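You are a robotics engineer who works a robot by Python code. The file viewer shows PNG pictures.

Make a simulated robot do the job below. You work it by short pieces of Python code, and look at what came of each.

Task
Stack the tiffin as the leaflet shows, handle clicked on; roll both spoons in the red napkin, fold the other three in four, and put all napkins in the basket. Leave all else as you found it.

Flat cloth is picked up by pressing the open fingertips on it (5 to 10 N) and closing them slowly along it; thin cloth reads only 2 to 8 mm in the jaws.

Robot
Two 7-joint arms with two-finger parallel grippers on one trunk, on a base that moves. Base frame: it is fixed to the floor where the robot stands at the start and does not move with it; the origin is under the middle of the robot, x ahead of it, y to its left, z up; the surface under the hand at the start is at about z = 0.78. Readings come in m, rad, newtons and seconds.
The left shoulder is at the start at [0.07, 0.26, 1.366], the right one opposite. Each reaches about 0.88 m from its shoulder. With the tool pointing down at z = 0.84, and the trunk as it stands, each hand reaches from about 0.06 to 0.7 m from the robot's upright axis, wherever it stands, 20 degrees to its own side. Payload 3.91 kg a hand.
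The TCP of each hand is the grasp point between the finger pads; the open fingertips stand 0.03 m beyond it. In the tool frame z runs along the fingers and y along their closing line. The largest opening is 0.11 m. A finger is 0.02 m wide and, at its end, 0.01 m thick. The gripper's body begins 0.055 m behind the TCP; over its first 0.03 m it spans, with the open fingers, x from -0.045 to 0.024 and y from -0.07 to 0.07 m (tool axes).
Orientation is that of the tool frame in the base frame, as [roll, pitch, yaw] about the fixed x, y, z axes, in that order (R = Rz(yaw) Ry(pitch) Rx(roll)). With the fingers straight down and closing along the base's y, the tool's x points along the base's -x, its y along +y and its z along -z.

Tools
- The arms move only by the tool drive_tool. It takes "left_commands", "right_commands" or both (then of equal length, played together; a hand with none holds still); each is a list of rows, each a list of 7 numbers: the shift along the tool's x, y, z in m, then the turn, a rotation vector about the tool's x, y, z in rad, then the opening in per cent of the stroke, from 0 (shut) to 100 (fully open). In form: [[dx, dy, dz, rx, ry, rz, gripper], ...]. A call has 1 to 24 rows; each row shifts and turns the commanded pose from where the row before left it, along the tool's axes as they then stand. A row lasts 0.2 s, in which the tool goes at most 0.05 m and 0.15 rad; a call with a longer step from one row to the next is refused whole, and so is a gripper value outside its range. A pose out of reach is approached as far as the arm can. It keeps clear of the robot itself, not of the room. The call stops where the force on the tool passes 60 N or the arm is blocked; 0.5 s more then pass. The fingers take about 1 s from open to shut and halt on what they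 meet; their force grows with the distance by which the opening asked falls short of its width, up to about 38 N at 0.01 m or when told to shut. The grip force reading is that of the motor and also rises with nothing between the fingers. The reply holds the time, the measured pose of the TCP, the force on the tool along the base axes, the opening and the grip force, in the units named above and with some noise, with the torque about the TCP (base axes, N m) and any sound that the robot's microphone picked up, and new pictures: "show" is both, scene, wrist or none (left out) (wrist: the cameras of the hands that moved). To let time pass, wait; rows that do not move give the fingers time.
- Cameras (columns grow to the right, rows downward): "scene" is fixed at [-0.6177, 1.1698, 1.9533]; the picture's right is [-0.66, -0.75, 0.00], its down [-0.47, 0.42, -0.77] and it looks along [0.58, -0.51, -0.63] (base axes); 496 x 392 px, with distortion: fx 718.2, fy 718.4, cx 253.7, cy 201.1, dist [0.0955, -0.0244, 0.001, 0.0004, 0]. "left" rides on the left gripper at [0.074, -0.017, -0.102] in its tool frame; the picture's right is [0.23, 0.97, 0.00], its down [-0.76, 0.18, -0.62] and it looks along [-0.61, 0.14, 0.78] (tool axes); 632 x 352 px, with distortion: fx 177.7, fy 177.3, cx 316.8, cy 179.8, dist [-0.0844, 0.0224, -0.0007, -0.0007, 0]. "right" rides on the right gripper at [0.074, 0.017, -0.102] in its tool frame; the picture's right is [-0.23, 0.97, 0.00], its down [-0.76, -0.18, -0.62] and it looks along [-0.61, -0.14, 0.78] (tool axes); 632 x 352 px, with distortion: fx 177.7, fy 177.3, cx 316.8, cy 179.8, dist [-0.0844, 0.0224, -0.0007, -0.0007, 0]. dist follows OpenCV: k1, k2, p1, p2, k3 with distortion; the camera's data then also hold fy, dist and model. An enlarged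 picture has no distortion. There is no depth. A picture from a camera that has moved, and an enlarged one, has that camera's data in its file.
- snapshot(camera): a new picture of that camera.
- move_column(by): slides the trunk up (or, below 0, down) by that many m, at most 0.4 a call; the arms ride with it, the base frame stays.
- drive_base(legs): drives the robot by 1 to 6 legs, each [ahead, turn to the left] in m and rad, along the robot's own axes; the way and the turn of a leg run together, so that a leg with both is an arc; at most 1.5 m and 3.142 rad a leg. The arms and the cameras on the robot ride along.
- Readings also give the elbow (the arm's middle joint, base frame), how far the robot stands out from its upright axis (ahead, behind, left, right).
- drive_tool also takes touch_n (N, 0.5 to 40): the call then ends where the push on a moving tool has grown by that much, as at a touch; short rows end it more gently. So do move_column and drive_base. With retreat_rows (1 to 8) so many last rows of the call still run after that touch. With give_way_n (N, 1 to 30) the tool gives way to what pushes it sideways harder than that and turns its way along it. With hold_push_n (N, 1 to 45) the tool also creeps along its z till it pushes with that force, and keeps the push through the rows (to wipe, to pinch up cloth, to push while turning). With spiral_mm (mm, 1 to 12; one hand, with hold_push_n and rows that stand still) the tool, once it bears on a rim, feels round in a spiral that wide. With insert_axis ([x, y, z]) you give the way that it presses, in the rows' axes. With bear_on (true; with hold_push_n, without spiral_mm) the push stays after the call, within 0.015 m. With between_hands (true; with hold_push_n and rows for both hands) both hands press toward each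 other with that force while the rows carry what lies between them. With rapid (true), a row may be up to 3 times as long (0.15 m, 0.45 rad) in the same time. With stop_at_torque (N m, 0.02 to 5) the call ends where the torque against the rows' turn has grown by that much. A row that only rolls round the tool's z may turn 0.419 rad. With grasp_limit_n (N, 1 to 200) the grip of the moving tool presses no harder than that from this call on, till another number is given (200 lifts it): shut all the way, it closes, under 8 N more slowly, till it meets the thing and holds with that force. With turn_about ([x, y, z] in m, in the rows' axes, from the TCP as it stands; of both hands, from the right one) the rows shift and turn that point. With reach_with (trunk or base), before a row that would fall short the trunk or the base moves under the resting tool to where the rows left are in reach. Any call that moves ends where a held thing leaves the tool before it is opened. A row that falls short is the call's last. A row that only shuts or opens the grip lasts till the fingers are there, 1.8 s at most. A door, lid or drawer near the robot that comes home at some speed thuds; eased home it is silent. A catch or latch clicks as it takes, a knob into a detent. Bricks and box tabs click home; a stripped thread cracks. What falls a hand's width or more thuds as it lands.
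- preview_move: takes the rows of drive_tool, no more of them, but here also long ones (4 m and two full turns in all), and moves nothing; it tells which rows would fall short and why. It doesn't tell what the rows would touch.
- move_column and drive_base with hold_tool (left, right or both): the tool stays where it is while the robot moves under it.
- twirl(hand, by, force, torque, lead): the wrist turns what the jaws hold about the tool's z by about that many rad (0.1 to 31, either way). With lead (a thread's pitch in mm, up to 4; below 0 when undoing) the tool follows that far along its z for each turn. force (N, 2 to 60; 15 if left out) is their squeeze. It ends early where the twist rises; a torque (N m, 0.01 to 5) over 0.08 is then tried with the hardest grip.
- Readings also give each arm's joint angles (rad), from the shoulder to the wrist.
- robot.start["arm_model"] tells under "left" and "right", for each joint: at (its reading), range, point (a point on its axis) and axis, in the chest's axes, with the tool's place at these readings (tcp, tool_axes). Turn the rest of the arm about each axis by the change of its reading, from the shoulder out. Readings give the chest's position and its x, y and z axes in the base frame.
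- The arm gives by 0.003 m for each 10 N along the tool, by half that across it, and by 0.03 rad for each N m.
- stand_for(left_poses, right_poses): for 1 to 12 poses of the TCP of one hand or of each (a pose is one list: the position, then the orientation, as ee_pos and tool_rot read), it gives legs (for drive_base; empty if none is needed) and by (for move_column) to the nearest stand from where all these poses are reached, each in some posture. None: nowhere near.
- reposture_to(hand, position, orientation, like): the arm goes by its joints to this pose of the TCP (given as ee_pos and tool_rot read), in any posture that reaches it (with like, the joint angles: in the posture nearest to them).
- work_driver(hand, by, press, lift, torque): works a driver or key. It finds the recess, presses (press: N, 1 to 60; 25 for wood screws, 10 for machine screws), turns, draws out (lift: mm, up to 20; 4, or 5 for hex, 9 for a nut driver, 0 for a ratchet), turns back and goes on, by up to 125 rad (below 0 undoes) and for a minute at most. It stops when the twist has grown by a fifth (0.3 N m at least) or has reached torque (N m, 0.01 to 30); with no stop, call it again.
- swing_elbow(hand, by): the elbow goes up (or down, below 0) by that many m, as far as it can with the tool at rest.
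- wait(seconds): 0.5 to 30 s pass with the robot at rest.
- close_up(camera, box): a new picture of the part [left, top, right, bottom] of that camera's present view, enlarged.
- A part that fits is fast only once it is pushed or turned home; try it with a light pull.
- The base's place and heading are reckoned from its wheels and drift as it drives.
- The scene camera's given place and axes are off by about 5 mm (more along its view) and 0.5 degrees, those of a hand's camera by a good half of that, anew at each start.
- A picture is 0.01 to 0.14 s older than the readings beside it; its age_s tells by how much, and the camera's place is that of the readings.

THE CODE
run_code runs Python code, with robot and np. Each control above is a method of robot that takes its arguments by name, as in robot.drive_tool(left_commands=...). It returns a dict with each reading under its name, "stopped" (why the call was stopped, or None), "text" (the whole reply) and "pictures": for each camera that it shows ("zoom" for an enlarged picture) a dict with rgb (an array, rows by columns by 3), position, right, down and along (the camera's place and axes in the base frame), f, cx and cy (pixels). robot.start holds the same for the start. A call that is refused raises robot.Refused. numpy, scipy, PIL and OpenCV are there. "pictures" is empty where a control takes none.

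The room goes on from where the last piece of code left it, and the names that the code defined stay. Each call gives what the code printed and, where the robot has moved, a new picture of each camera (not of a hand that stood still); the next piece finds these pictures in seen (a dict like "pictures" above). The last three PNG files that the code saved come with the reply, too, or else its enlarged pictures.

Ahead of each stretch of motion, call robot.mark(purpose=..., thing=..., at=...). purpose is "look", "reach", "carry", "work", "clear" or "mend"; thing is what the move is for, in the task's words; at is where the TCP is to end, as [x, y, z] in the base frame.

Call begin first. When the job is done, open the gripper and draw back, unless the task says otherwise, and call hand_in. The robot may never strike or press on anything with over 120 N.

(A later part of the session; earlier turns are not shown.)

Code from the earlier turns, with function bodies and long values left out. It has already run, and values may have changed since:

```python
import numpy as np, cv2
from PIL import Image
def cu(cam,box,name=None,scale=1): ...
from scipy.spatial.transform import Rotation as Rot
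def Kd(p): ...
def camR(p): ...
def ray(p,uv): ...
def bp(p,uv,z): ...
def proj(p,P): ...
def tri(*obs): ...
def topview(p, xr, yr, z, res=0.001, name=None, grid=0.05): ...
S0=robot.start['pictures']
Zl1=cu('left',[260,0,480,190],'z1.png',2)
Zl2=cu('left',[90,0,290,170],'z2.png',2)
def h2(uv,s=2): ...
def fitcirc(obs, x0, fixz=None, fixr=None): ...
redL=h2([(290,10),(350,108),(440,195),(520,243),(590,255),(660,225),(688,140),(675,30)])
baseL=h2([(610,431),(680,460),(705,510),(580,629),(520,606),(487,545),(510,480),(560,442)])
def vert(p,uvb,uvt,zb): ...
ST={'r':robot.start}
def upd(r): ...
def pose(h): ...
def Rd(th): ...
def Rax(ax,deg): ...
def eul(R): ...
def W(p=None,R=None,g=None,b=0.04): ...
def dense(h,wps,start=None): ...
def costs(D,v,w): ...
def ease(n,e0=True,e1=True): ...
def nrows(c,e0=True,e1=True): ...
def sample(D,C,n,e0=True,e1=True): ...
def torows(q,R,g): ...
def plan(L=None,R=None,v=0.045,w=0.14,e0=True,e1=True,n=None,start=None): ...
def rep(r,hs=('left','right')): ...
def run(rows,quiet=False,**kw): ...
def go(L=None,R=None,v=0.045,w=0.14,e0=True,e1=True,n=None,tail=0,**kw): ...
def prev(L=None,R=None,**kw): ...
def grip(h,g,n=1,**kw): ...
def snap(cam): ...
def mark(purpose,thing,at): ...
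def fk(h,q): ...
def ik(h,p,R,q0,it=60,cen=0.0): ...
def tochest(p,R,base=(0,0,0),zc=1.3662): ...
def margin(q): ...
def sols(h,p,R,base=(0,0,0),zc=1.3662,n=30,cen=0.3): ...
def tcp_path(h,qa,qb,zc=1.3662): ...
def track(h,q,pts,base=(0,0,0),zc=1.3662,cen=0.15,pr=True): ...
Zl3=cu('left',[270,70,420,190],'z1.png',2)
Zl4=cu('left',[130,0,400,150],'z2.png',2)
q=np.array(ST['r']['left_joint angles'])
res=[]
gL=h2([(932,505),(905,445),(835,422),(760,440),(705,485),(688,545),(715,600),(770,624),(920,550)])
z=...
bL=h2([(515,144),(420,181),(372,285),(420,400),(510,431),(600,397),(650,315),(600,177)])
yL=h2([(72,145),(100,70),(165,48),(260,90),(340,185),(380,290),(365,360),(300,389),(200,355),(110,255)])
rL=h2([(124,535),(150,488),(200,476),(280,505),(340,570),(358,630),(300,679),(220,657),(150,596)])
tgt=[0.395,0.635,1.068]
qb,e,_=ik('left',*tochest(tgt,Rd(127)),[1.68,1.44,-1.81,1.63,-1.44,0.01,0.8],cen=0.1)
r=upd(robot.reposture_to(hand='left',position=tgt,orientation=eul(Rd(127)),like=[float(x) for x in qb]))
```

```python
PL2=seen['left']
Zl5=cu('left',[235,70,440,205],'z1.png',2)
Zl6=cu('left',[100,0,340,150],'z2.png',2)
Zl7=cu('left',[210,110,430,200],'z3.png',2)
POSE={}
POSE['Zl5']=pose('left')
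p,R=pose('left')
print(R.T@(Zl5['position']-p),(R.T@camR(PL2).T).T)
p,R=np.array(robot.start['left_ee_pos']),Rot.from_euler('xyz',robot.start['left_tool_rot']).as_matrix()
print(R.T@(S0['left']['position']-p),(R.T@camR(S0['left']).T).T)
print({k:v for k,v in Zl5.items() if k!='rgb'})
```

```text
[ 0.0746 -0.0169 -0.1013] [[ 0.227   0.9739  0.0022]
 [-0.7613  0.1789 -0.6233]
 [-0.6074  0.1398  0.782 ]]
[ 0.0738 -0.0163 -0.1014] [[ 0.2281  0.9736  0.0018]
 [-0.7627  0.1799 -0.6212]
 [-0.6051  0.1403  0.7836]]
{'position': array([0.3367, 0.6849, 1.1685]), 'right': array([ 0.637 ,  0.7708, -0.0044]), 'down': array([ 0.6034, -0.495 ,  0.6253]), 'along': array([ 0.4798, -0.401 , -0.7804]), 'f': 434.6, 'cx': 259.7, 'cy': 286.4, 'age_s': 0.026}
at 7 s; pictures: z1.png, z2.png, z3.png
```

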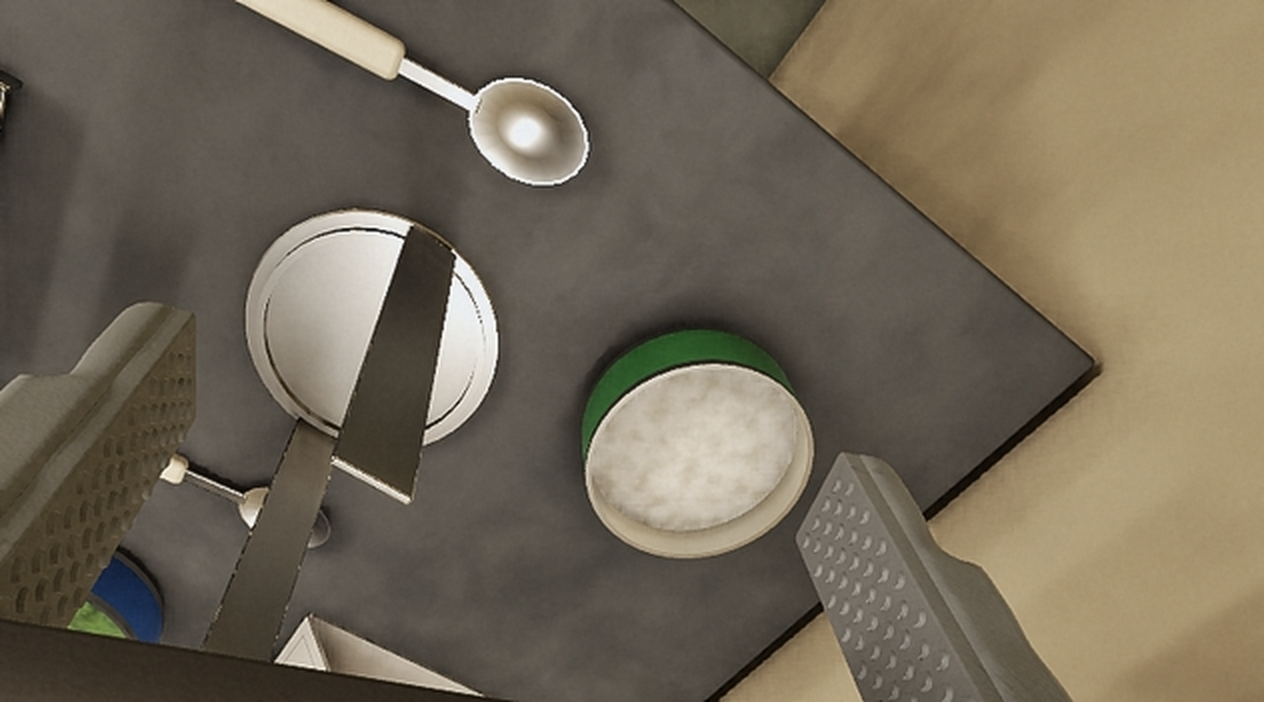

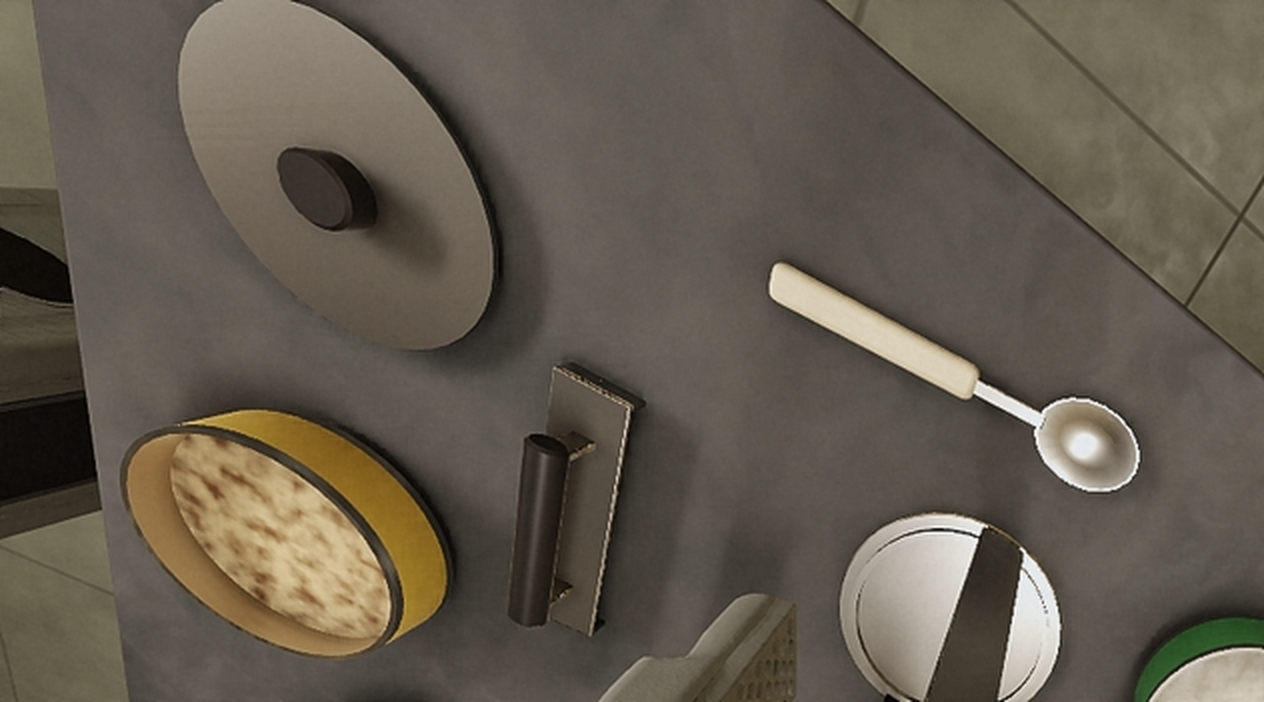

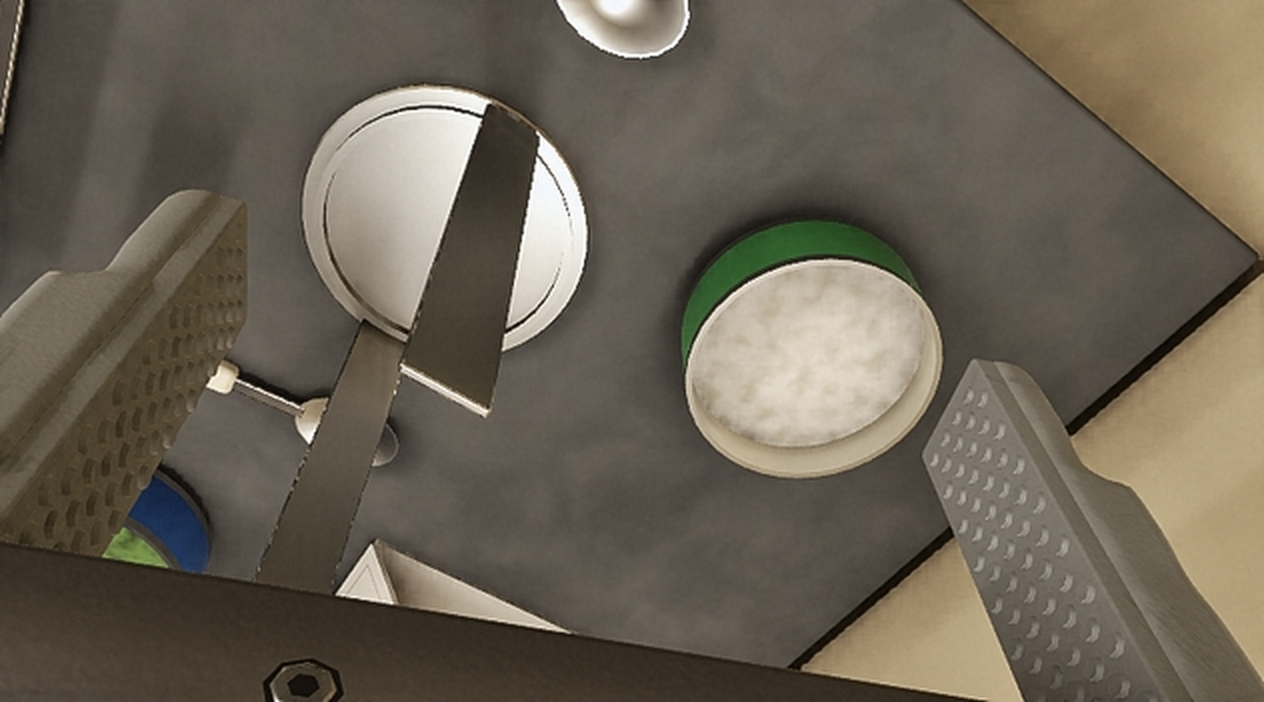

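```python
CAMT={}
for h in ('left','right'):
    p,R=np.array(robot.start[h+'_ee_pos']),Rot.from_euler('xyz',robot.start[h+'_tool_rot']).as_matrix()
    s=1 if h=='left' else -1
    CAMT[h]=(np.array([0.0742,-0.0168*s,-0.1016]),(R.T@camR(S0[h]).T).T)
def intool(pic,h):
    q=dict(pic); q['position']=CAMT[h][0]; q['right'],q['down'],q['along']=CAMT[h][1]; return q
T7=intool(Zl7,'left')
print(bp(T7,h2([(247,202),(247,300),(974,360),(922,455)]),0.03))
g5=h2([(815,452),(790,395),(720,363),(650,380),(598,425),(584,475),(610,530),(685,558),(770,527)])
print('green',fitcirc([(Zl5,g5),(Zl3,gL)],[0.55,0.6,0.82,0.05]),fitcirc([(Zl5,g5)],[0.55,0.6,0.82,0.05],fixz=0.823))
print(tri((Zl3,h2((697,403))),(Zl5,h2((333,460)))),tri((Zl3,h2((741,467))),(Zl5,h2((410,499)))))
print('table corner',tri((Zl3,h2((1158,530))),(Zl5,h2((1094,360)))))
r=go(L=[W([0.552,0.611,1.05],Rd(121),b=0.09),W([0.552,0.611,0.885])])
print(r['chest position'])
Zg1=cu('left',[220,70,440,230],'z1.png',2)
```

```text
[[ 0.0114 -0.0544  0.03  ]
 [-0.004  -0.0543  0.03  ]
 [ 0.0113  0.0552  0.03  ]
 [-0.0074  0.055   0.03  ]]
green (array([0.5518, 0.6113, 0.825 , 0.0523]), np.float64(0.0016059947457111798)) (array([0.5534, 0.6108, 0.823 , 0.0523]), np.float64(0.0009706045839152841))
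(array([0.3961, 0.5719, 0.9746]), array([0.0001, 0.0001])) (array([0.4179, 0.5782, 0.9733]), array([0.0002, 0.0002]))
table corner (array([0.6552, 0.7821, 0.7719]), array([0., 0.]))
t 8.8 stopped: None
  left [0.5522 0.6119 0.8857] th 121.6 zax [ 0.004 -0.003 -1.   ] F [0.2, 0.2, 0.1] M [-0.03, 0.02, 0.0] w 0.1102 gf 0.0 q [1.21, 0.621, -2.222, 0.325, -0.881, 0.648, 0.599] el [0.364, 0.461, 1.237]
  TEXT: left joints allow a turn about the tool's z of: [3.84, -2.443]
[-0.0, 0.0005, 1.3681]
at 9 s; pictures: scene, left, z1.png
```

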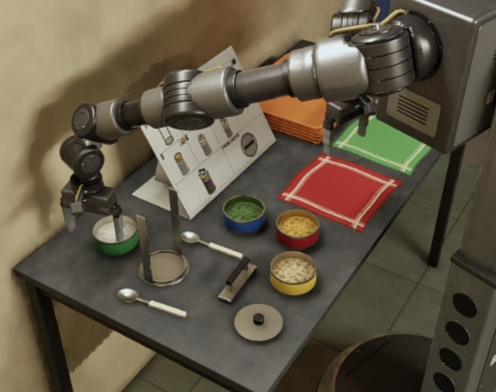

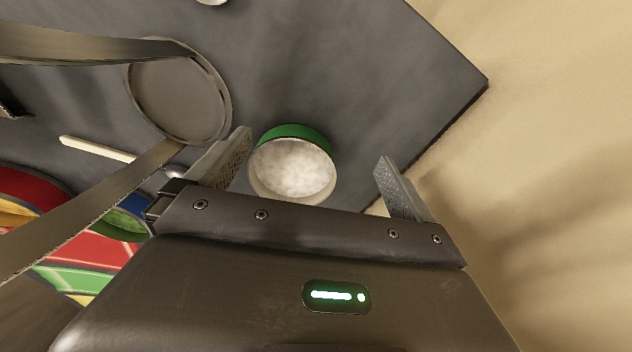

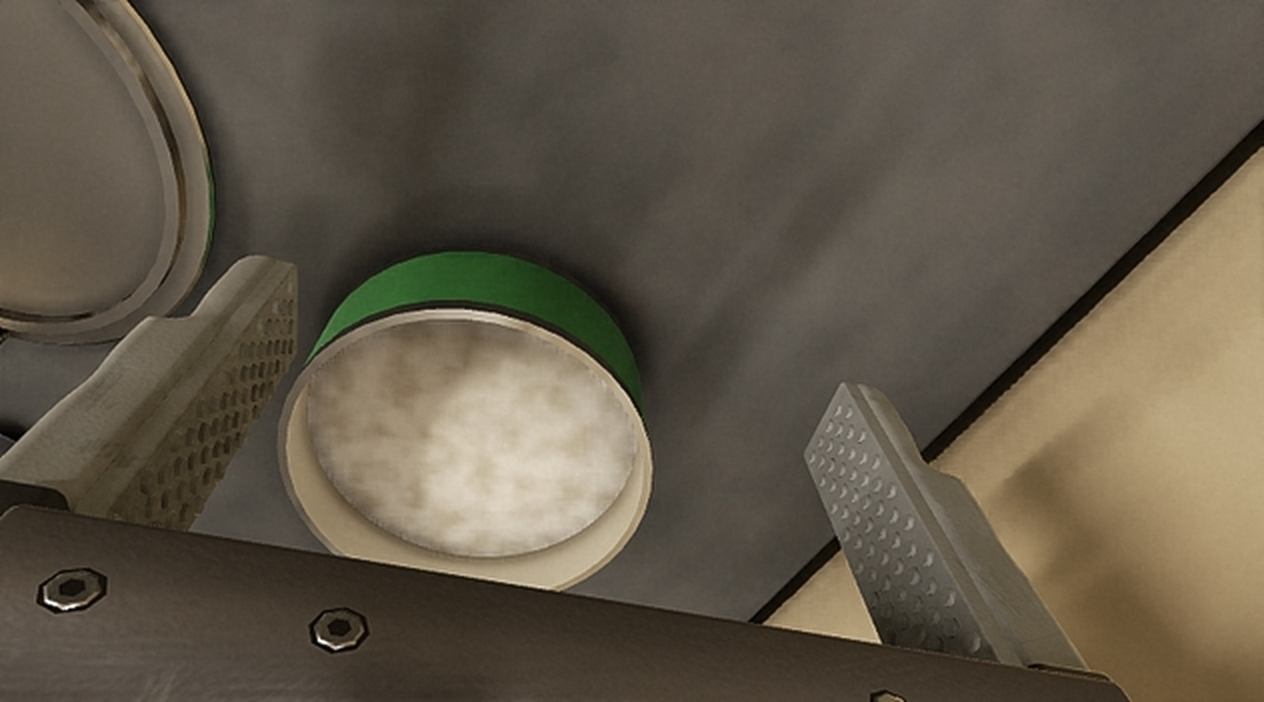

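```python
g1=h2([(277,435),(300,372),(360,322),(440,307),(530,322),(610,375),(653,465),(630,540),(565,590),(305,525)])
print({k:v for k,v in Zg1.items() if k!='rgb'})
for z in (0.80,0.81,0.823): print('green',fitcirc([(Zg1,g1)],[0.55,0.6,0.82,0.05],fixz=z))
print('green',fitcirc([(Zg1,g1),(Zl5,g5),(Zl3,gL)],[0.55,0.6,0.82,0.05]))
Zg2=cu('left',[110,20,340,210],'z1.png',2)
Zg3=cu('scene',[50,160,200,290],'z2.png',2)
print(bp(seen['left'],(489,80),0.772))
```

```text
{'position': array([0.4984, 0.6666, 0.9863]), 'right': array([ 0.7097,  0.7045, -0.0013]), 'down': array([ 0.5493, -0.5523,  0.6272]), 'along': array([ 0.441 , -0.4459, -0.7789]), 'f': 367.2, 'cx': 285.2, 'cy': 242.0, 'age_s': 0.027}
green (array([0.5787, 0.5374, 0.8   , 0.0603]), np.float64(0.0007819337725843076))
green (array([0.5744, 0.5444, 0.81  , 0.057 ]), np.float64(0.000739961947064785))
green (array([0.5688, 0.5534, 0.823 , 0.0528]), np.float64(0.0006853987066482436))
green (array([0.5301, 0.6069, 0.8681, 0.0438]), np.float64(0.03424885731972158))
[0.6556 0.7828 0.772 ]
at 9 s; pictures: z1.png, z2.png
```

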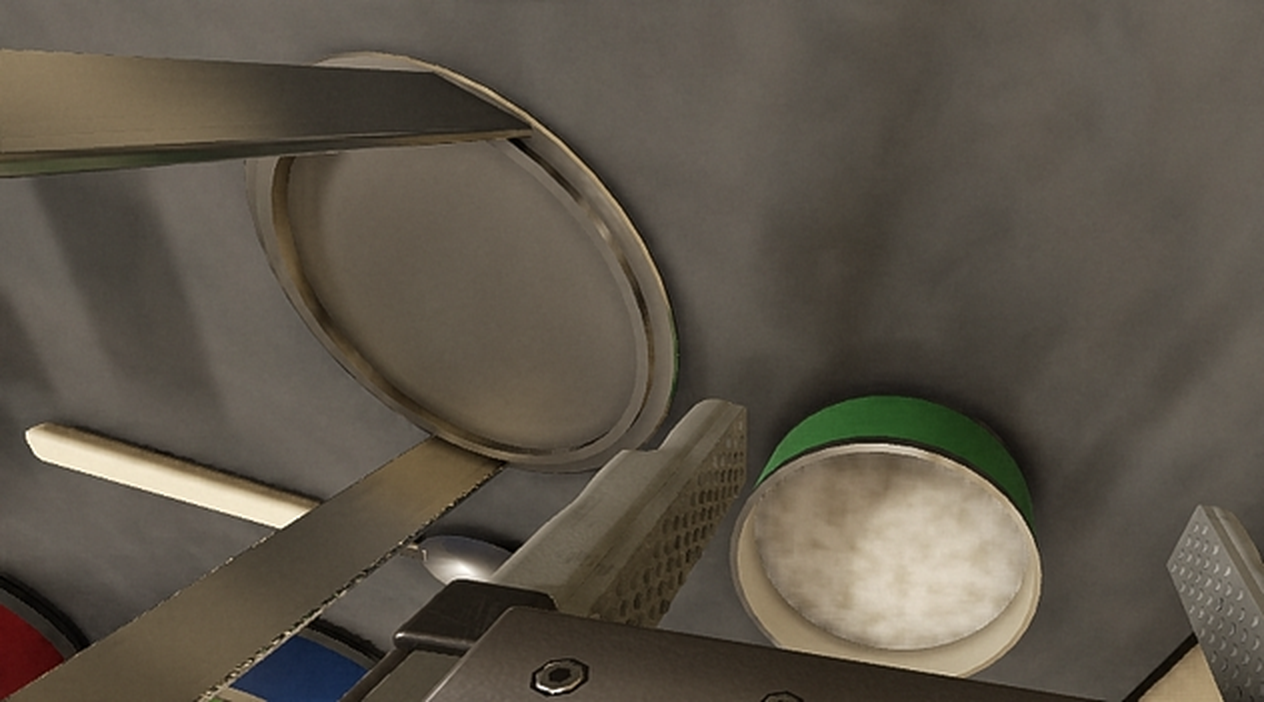

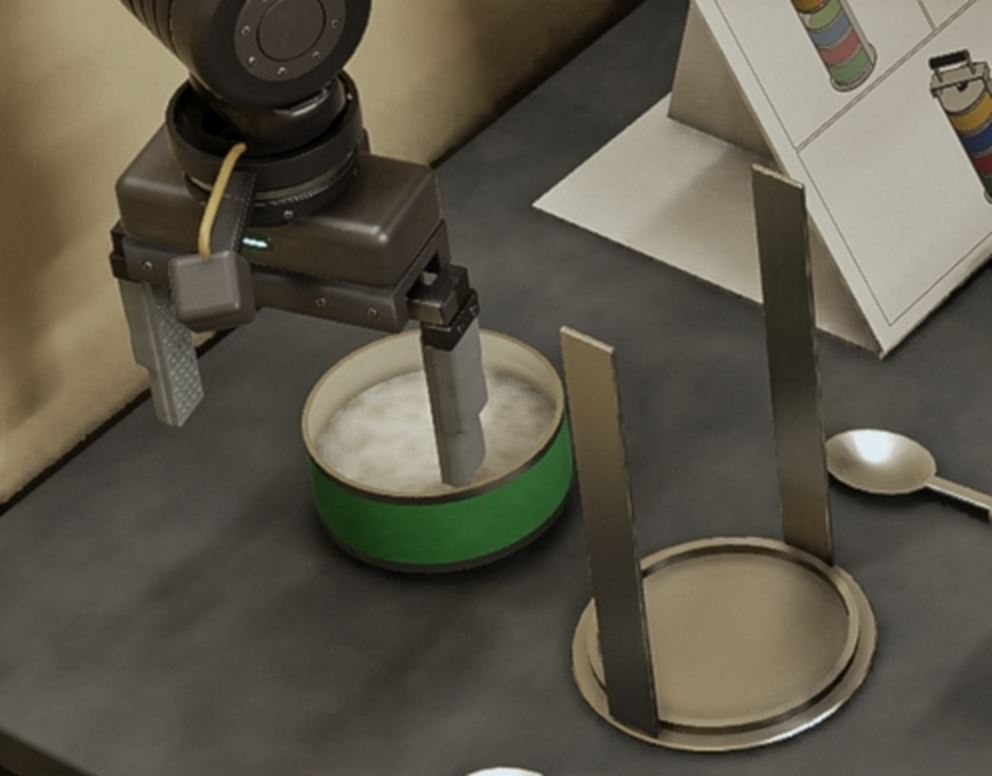

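```python
a=S0['scene']['rgb'].astype(int); b=snap('scene')['rgb'].astype(int)
Image.fromarray(np.clip(np.abs(a-b)*3,0,255).astype(np.uint8)).resize((992,784)).save('z2.png')
bG=h2([(370,52),(470,88),(580,170),(650,265),(678,355),(660,420),(530,470),(400,412),(300,318),(250,215),(252,165)])
for z in (0.778,0.783): print('base',fitcirc([(Zg2,bG)],[0.42,0.52,z,0.05],fixz=z))
print('base',fitcirc([(Zg2,bG),(Zl3,bL),(Zl1,baseL)],[0.42,0.52,0.78,0.05]))
mark('reach','green tin',[0.5677,0.5548,0.832])
r=go(L=[W([0.5675,0.555,0.872],Rd(121))])
Zg1=cu('left',[220,70,440,230],'z1.png',2)
```

```text
base (array([0.4223, 0.5189, 0.778 , 0.0595]), np.float64(0.0011652201001649959))
base (array([0.4242, 0.5224, 0.783 , 0.058 ]), np.float64(0.0011372503139387771))
base (array([0.4227, 0.5206, 0.7799, 0.0593]), np.float64(0.002948303443863161))
t 9.8 stopped: None
  left [0.5682 0.5544 0.8712] th 120.9 zax [-0.002  0.004 -1.   ] F [-0.2, 0.1, -0.1] M [-0.03, -0.04, 0.01] w 0.1102 gf 0.1 q [1.222, 0.613, -2.056, 0.49, -0.948, 0.415, 0.628] el [0.371, 0.455, 1.244]
  TEXT: left joints allow a turn about the tool's z of: [4.014, -2.618]
at 10 s; pictures: scene, left, z2.png, z1.png
```

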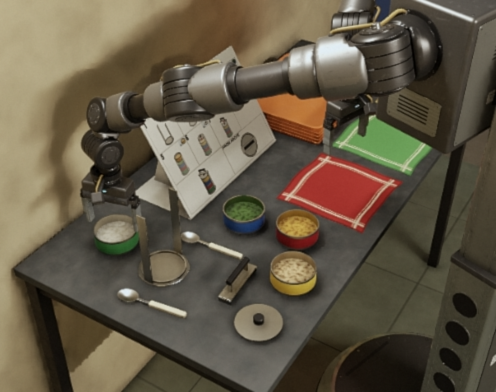

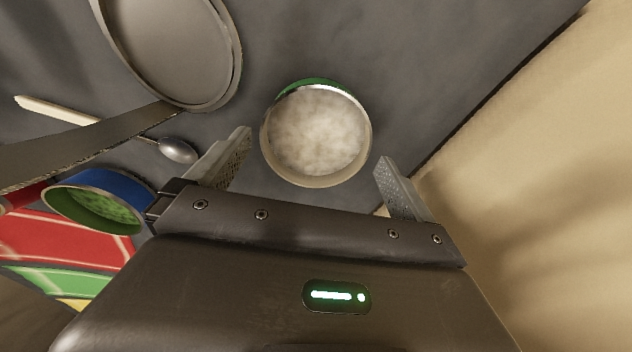

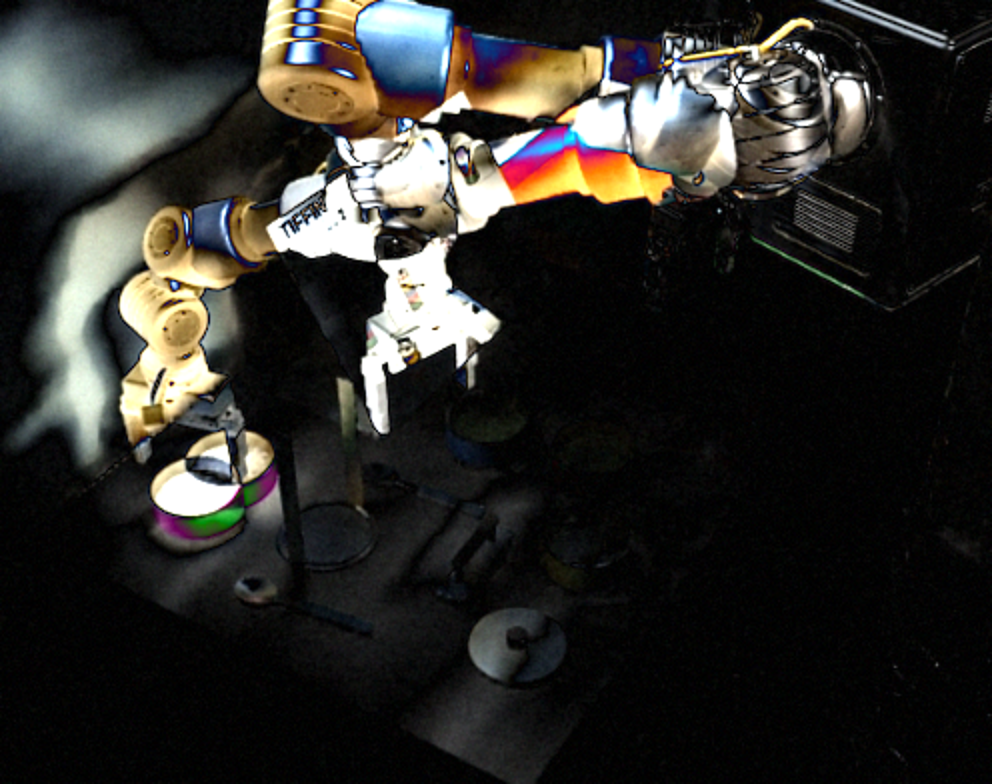

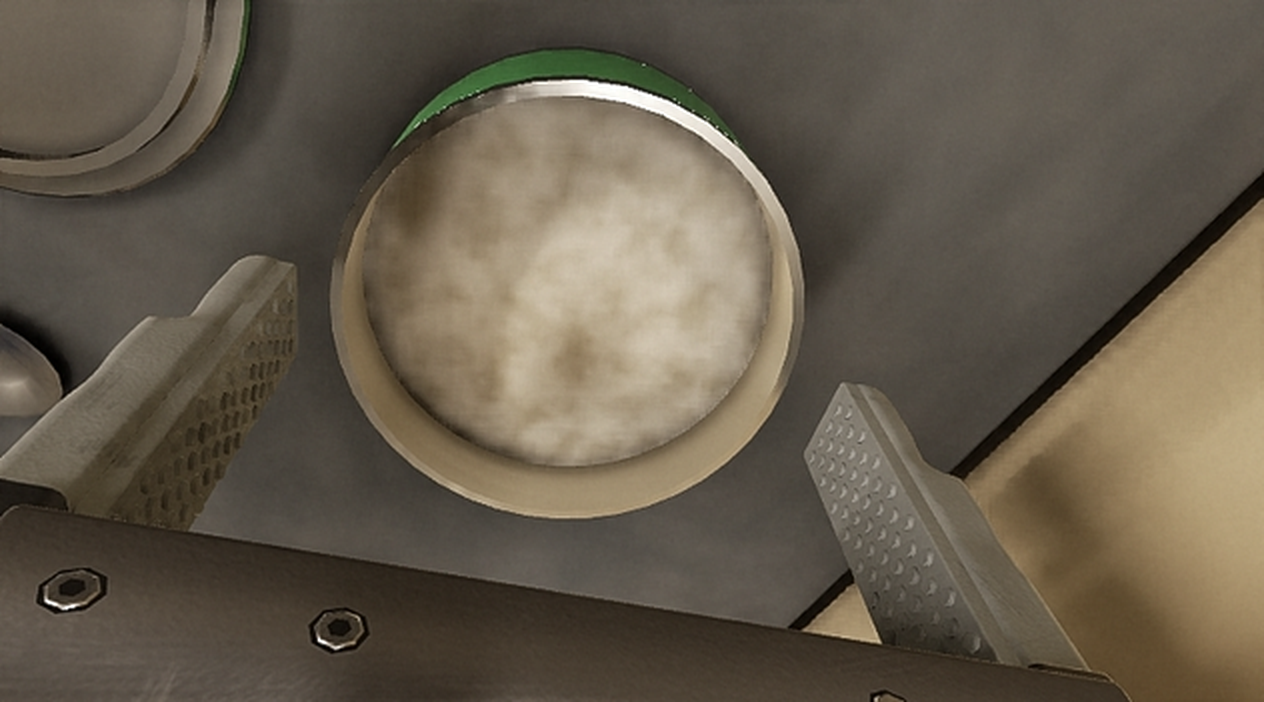

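```python
g2=h2([(330,295),(350,210),(420,125),(565,78),(690,112),(775,195),(804,295),(770,410),(690,485),(565,519),(450,490),(365,405)])
Tg=intool(Zg1,'left')
for z in (0.044,0.047,0.05): print(fitcirc([(Tg,g2)],[0,0,z,0.05],fixz=z))
print(fitcirc([(Zg1,g2)],[0.56,0.55,0.82,0.05],fixz=0.824))
ZgA=dict(Zg1); ZgA.update(position=np.array([0.4984,0.6666,0.9863]),right=np.array([0.7097,0.7045,-0.0013]),down=np.array([0.5493,-0.5523,0.6272]),along=np.array([0.441,-0.4459,-0.7789]))
print(fitcirc([(Zg1,g2),(ZgA,g1)],[0.56,0.55,0.82,0.05]))
print(Zg1['f'],Zg1['cx'],Zg1['cy'])
food=h2([(365,290),(410,395),(570,466),(720,400),(773,290)])
for z in (0.06,0.065,0.07): print(fitcirc([(Tg,food)],[0,0,z,0.05],fixz=z))
```

```text
(array([ 0.0005, -0.0007,  0.044 ,  0.0509]), np.float64(0.0009873615205986883))
(array([-0.001 , -0.0003,  0.047 ,  0.052 ]), np.float64(0.0010077054902479024))
(array([-0.0025,  0.    ,  0.05  ,  0.053 ]), np.float64(0.001028049459023364))
(array([0.5682, 0.5533, 0.824 , 0.052 ]), np.float64(0.0009834721250660122))
(array([0.5694, 0.5521, 0.821 , 0.0532]), np.float64(0.0011077691844774487))
367.2 285.2 242.0
(array([ 0.0019, -0.0009,  0.06  ,  0.0474]), np.float64(0.0003760216790884563))
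(array([-0.0003, -0.0004,  0.065 ,  0.0489]), np.float64(0.00038765602051011455))
(array([-0.0026,  0.0001,  0.07  ,  0.0504]), np.float64(0.0003992903371341158))
at 10 s; pictures: none, as the robot has not moved
```

```python
p,R=pose('left')
tg=[0.568,0.5540,0.834]
rr=prev(L=[W(tg,Rd(121))])
if 'fall short' in rr['text']:
    r=upd(robot.move_column(by=-0.037,touch_n=4)); rep(r,['left'])
else:
    r=go(L=[W(tg,Rd(121))],touch_n=4)
if not r['stopped']:
    r=grip('left',0,grasp_limit_n=30)
print(r['chest position'])
Zg4=cu('left',[220,60,440,230],'z1.png',2)
```

```text
1 rows; every row is in reach
t 11.7 stopped: None
  left [0.5674 0.5536 0.834 ] th 120.9 zax [ 0.002 -0.002 -1.   ] F [0.0, 0.1, 0.2] M [-0.01, 0.0, 0.0] w 0.1102 gf 0.0 q [1.117, 0.492, -2.299, 0.269, -0.747, 0.674, 0.782] el [0.37, 0.419, 1.199]
  TEXT: left joints allow a turn about the tool's z of: [4.014, -2.269]
t 12.6 stopped: None
  left [0.568  0.5543 0.8344] th 120.9 zax [ 0.002 -0.002 -1.   ] F [0.7, 0.2, 0.8] M [0.08, -0.08, -0.04] w 0.1037 gf 30.4 q [1.117, 0.49, -2.318, 0.265, -0.731, 0.689, 0.798] el [0.37, 0.418, 1.198]
  TEXT: left joints allow a turn about the tool's z of: [4.014, -2.269]
[0.0002, 0.0004, 1.3683]
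at 13 s; pictures: scene, left, z1.png
```

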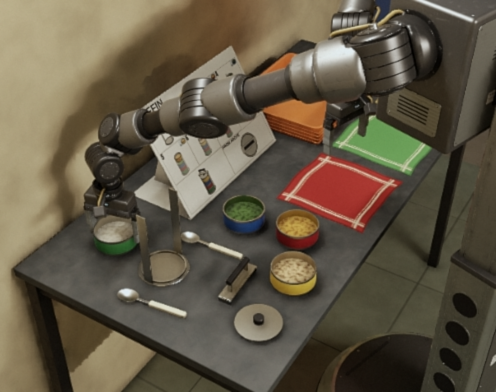

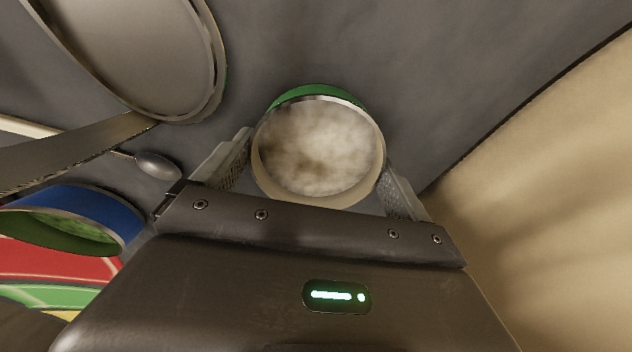

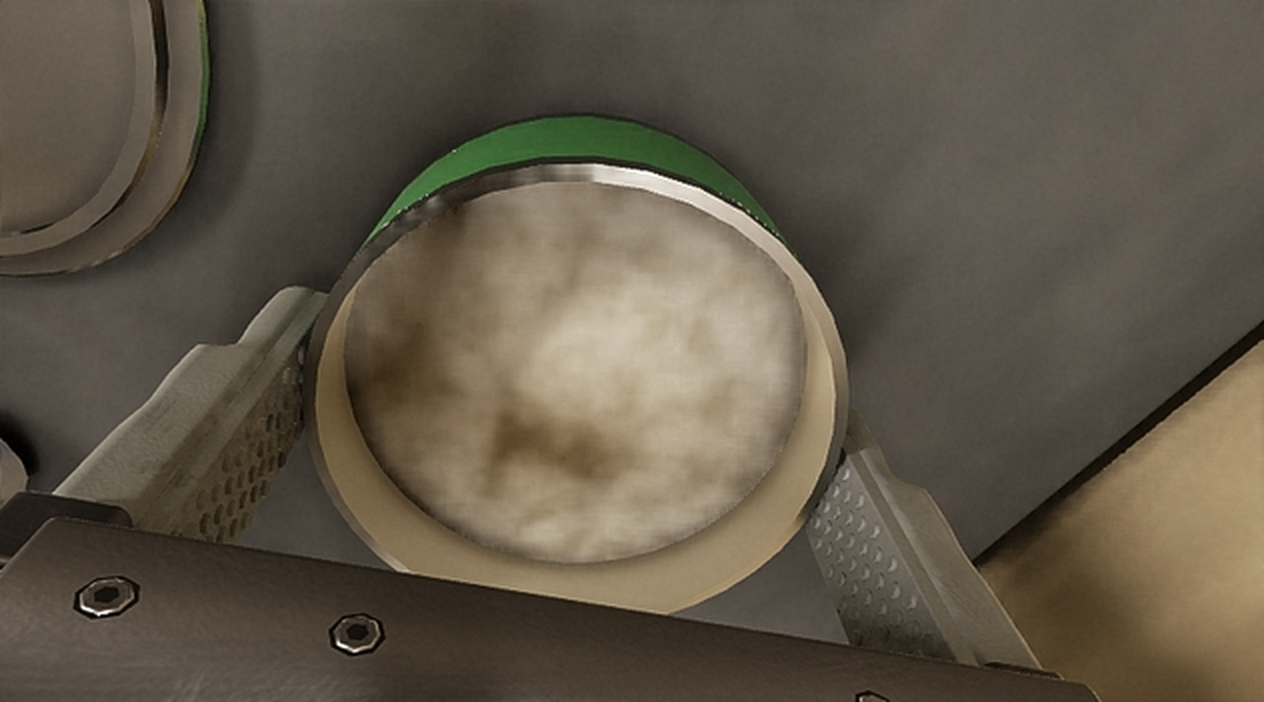

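```python
g4=h2([(302,390),(325,300),(400,215),(480,176),(585,162),(700,185),(790,255),(840,335),(850,400),(830,490),(760,570),(670,612),(395,565),(320,475)])
Tg=intool(Zg4,'left')
for z in (0.008,0.012,0.016,0.02): print(fitcirc([(Tg,g4)],[0,0,z,0.05],fixz=z))
Zs=cu('scene',[70,170,160,265],'z1.png',2)
print(Zg4['f'],Zg4['cx'],Zg4['cy'])
print(bp(Tg,h2([(330,293)]),0.03))
```

```text
(array([0.0011, 0.0006, 0.008 , 0.0511]), np.float64(0.0007304093890644833))
(array([-0.0015,  0.0012,  0.012 ,  0.053 ]), np.float64(0.000757066420812004))
(array([-0.0042,  0.0018,  0.016 ,  0.0548]), np.float64(0.0007837238360134668))
(array([-0.0069,  0.0025,  0.02  ,  0.0567]), np.float64(0.0008103815084040469))
344.6 287.1 248.7
[ 0.0117 -0.052   0.03  ]
at 13 s; pictures: z1.png
```

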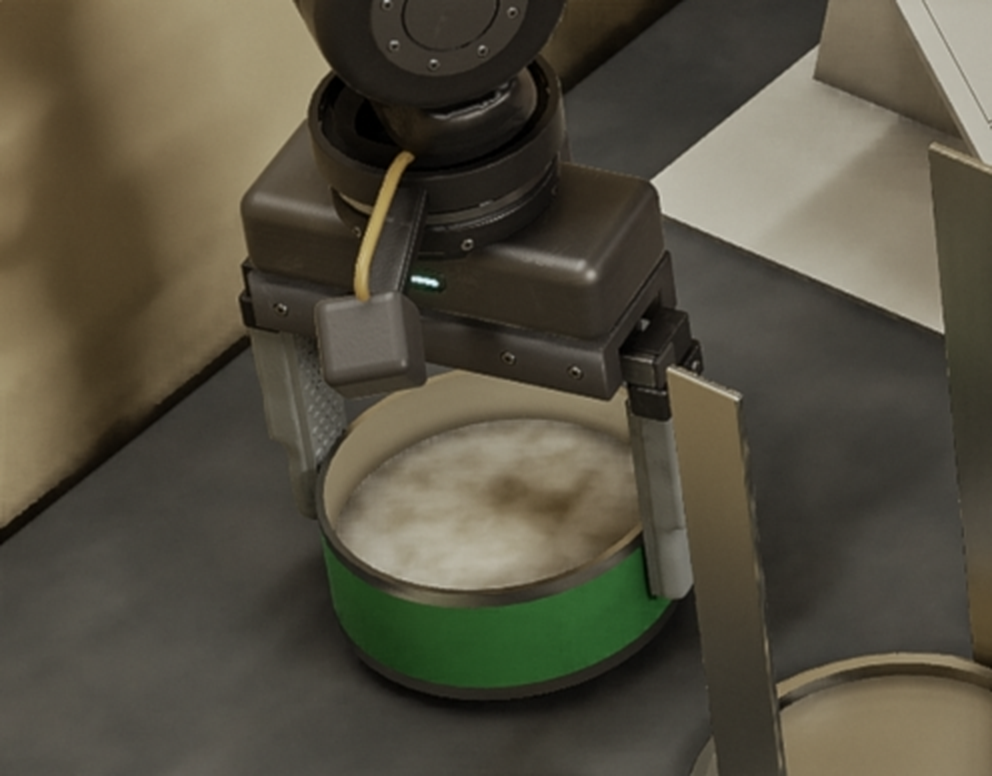

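```python
FC=np.array([0.4225,0.5212])
mark('carry','green tin',[*FC,0.838])
L=[W([0.566,0.553,1.043],b=0.07),W([*FC,1.043],Rd(121.5))]
rr=prev(L=L,v=0.035)
if 'fall short' not in rr['text']:
    r=go(L=L,v=0.035,tail=2)
    Za=cu('left',[220,0,440,230],'z1.png',2)
    Zs=cu('scene',[100,120,220,300],'z2.png',2)
```

```text
12 rows; every row is in reach
t 15.5 stopped: None
  left [0.4222 0.5214 1.0431] th 121.4 zax [-0.002  0.001 -1.   ] F [0.0, 0.2, -2.3] M [-0.02, 0.0, 0.0] w 0.1037 gf 30.7 q [1.703, 1.253, -1.97, 1.799, -1.297, -0.021, 1.086] el [0.216, 0.611, 1.375]
  TEXT: left joints allow a turn about the tool's z of: [4.014, -1.92]
at 16 s; pictures: scene, left, z1.png, z2.png
```

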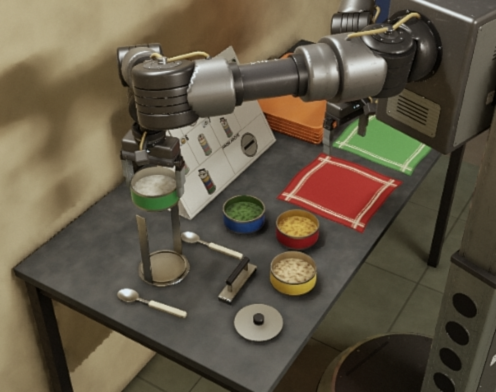

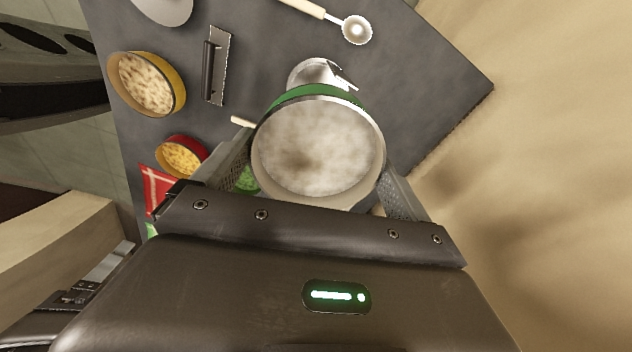

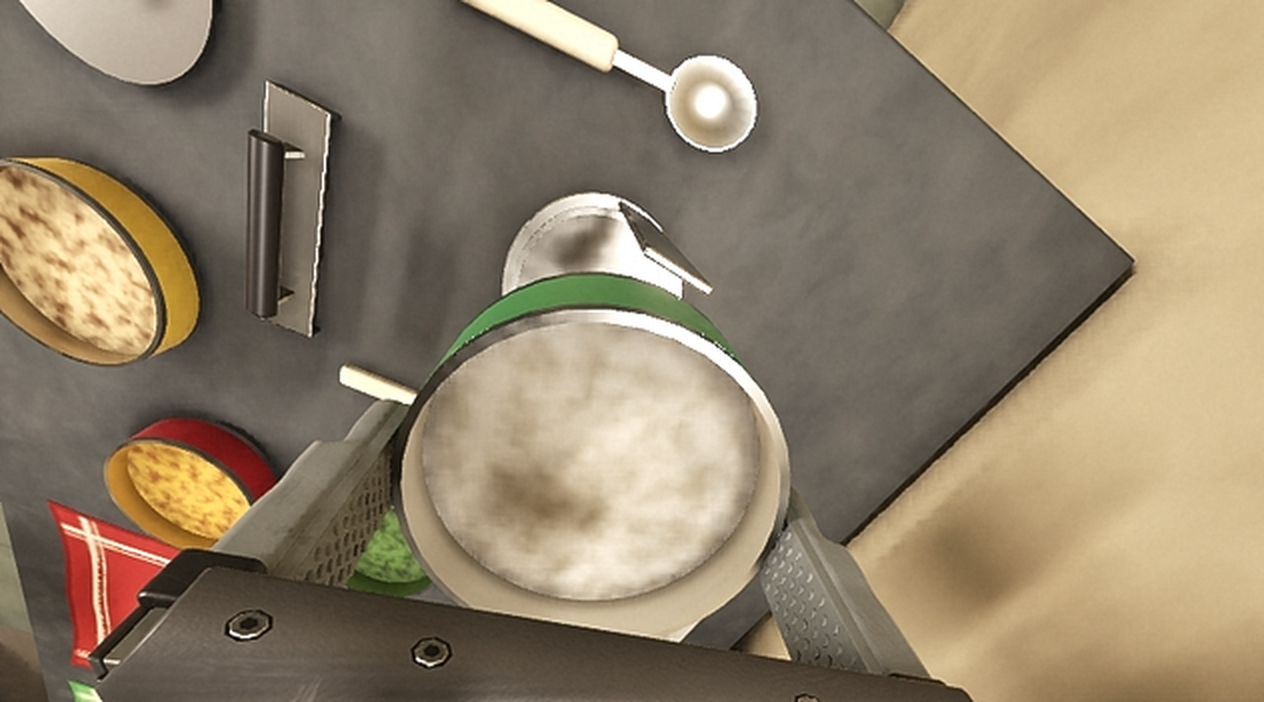

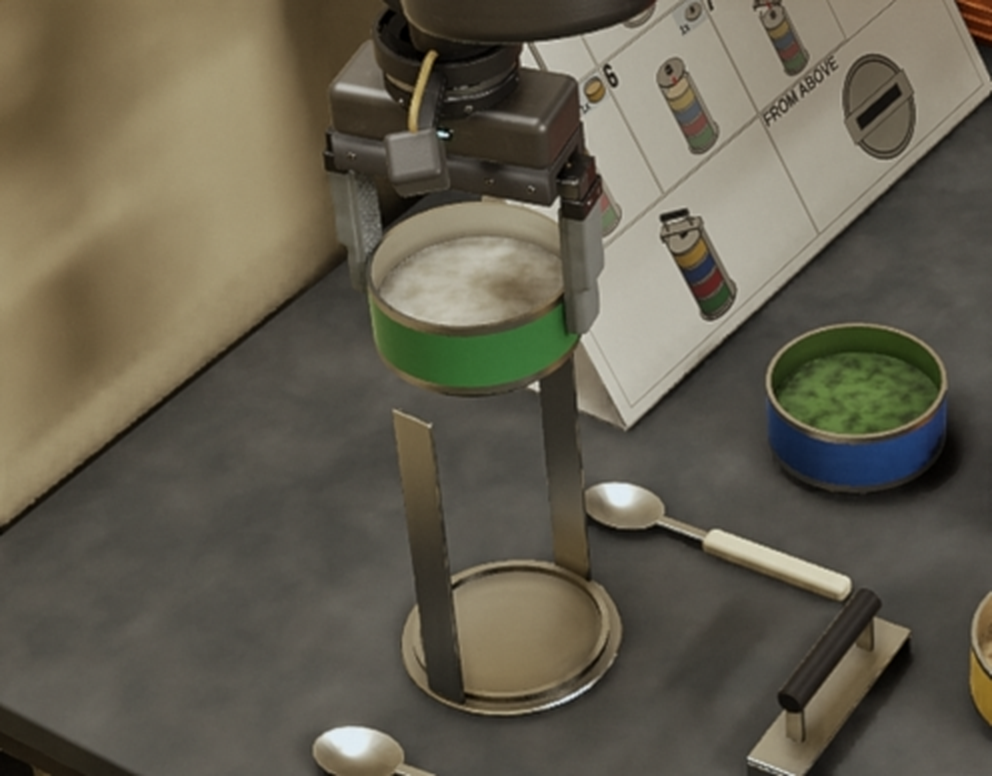

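```python
Zb=cu('left',[280,50,380,110],'z1.png',2)
Ta=intool(Za,'left')
p,R=pose('left')
for z in (0.066,0.068,0.07):
    P=bp(Ta,h2([(645,252),(711,291)]),z); print(z,P,P.mean(0),np.linalg.norm(P[0]-P[1]),np.hypot(*P.mean(0)[:2]),np.degrees(np.arctan2(P.mean(0)[1],P.mean(0)[0])))
print(tri((Zl3,h2((697,403))),(Zl5,h2((333,460))),(Za,h2((645,252)))),tri((Zl3,h2((741,467))),(Zl5,h2((410,499))),(Za,h2((711,291)))))
ga=h2([(393,460),(420,390),(500,325),(590,308),(690,328),(765,400),(790,480),(760,575),(680,640),(420,560)])
print(fitcirc([(Ta,ga)],[0,0,0.01,0.05],fixr=0.052))
```

```text
0.066 [[0.0563 0.0033 0.066 ]
 [0.0511 0.0256 0.066 ]] [0.0537 0.0144 0.066 ] 0.022905647652384398 0.05563569773298029 15.031601805857447
0.068 [[0.0561 0.0035 0.068 ]
 [0.0509 0.0261 0.068 ]] [0.0535 0.0148 0.068 ] 0.023178984736541727 0.05549807206934621 15.46857473878252
0.07 [[0.0559 0.0038 0.07  ]
 [0.0506 0.0266 0.07  ]] [0.0532 0.0152 0.07  ] 0.023452321820699056 0.055363690405605646 15.90769460519993
(array([0.3961, 0.5714, 0.9742]), array([0.0006, 0.0003, 0.0008])) (array([0.4181, 0.5781, 0.9731]), array([0.0003, 0.0001, 0.0001]))
(array([-0.0002,  0.0011,  0.008 ,  0.052 ]), np.float64(0.0019532462670046047))
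at 16 s; pictures: z1.png
```

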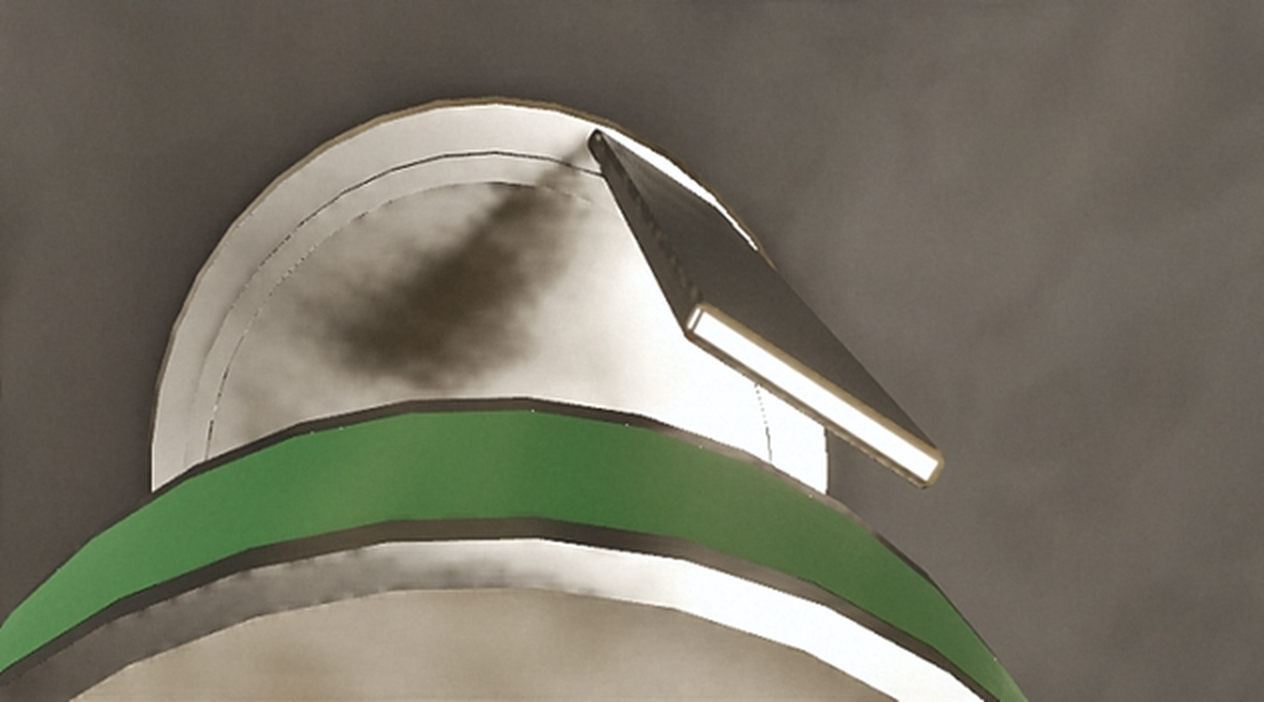

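```python
r=go(L=[W([*FC,0.895],Rd(122))],v=0.02,touch_n=4,e1=False)
Zs=cu('scene',[100,150,220,300],'z1.png',2)
Za2=cu('left',[220,0,500,230],'z2.png',2)
```

```text
t 22.1 stopped: None
  left [0.4225 0.5208 0.8946] th 121.9 zax [-0.004 -0.    -1.   ] F [-0.1, 0.1, -2.0] M [-0.01, -0.02, 0.0] w 0.1037 gf 30.6 q [1.34, 1.11, -2.042, 1.553, -0.894, -0.089, 0.993] el [0.255, 0.587, 1.31]
  TEXT: left joints allow a turn about the tool's z of: [4.014, -2.094]
at 22 s; pictures: scene, left, z1.png, z2.png
```

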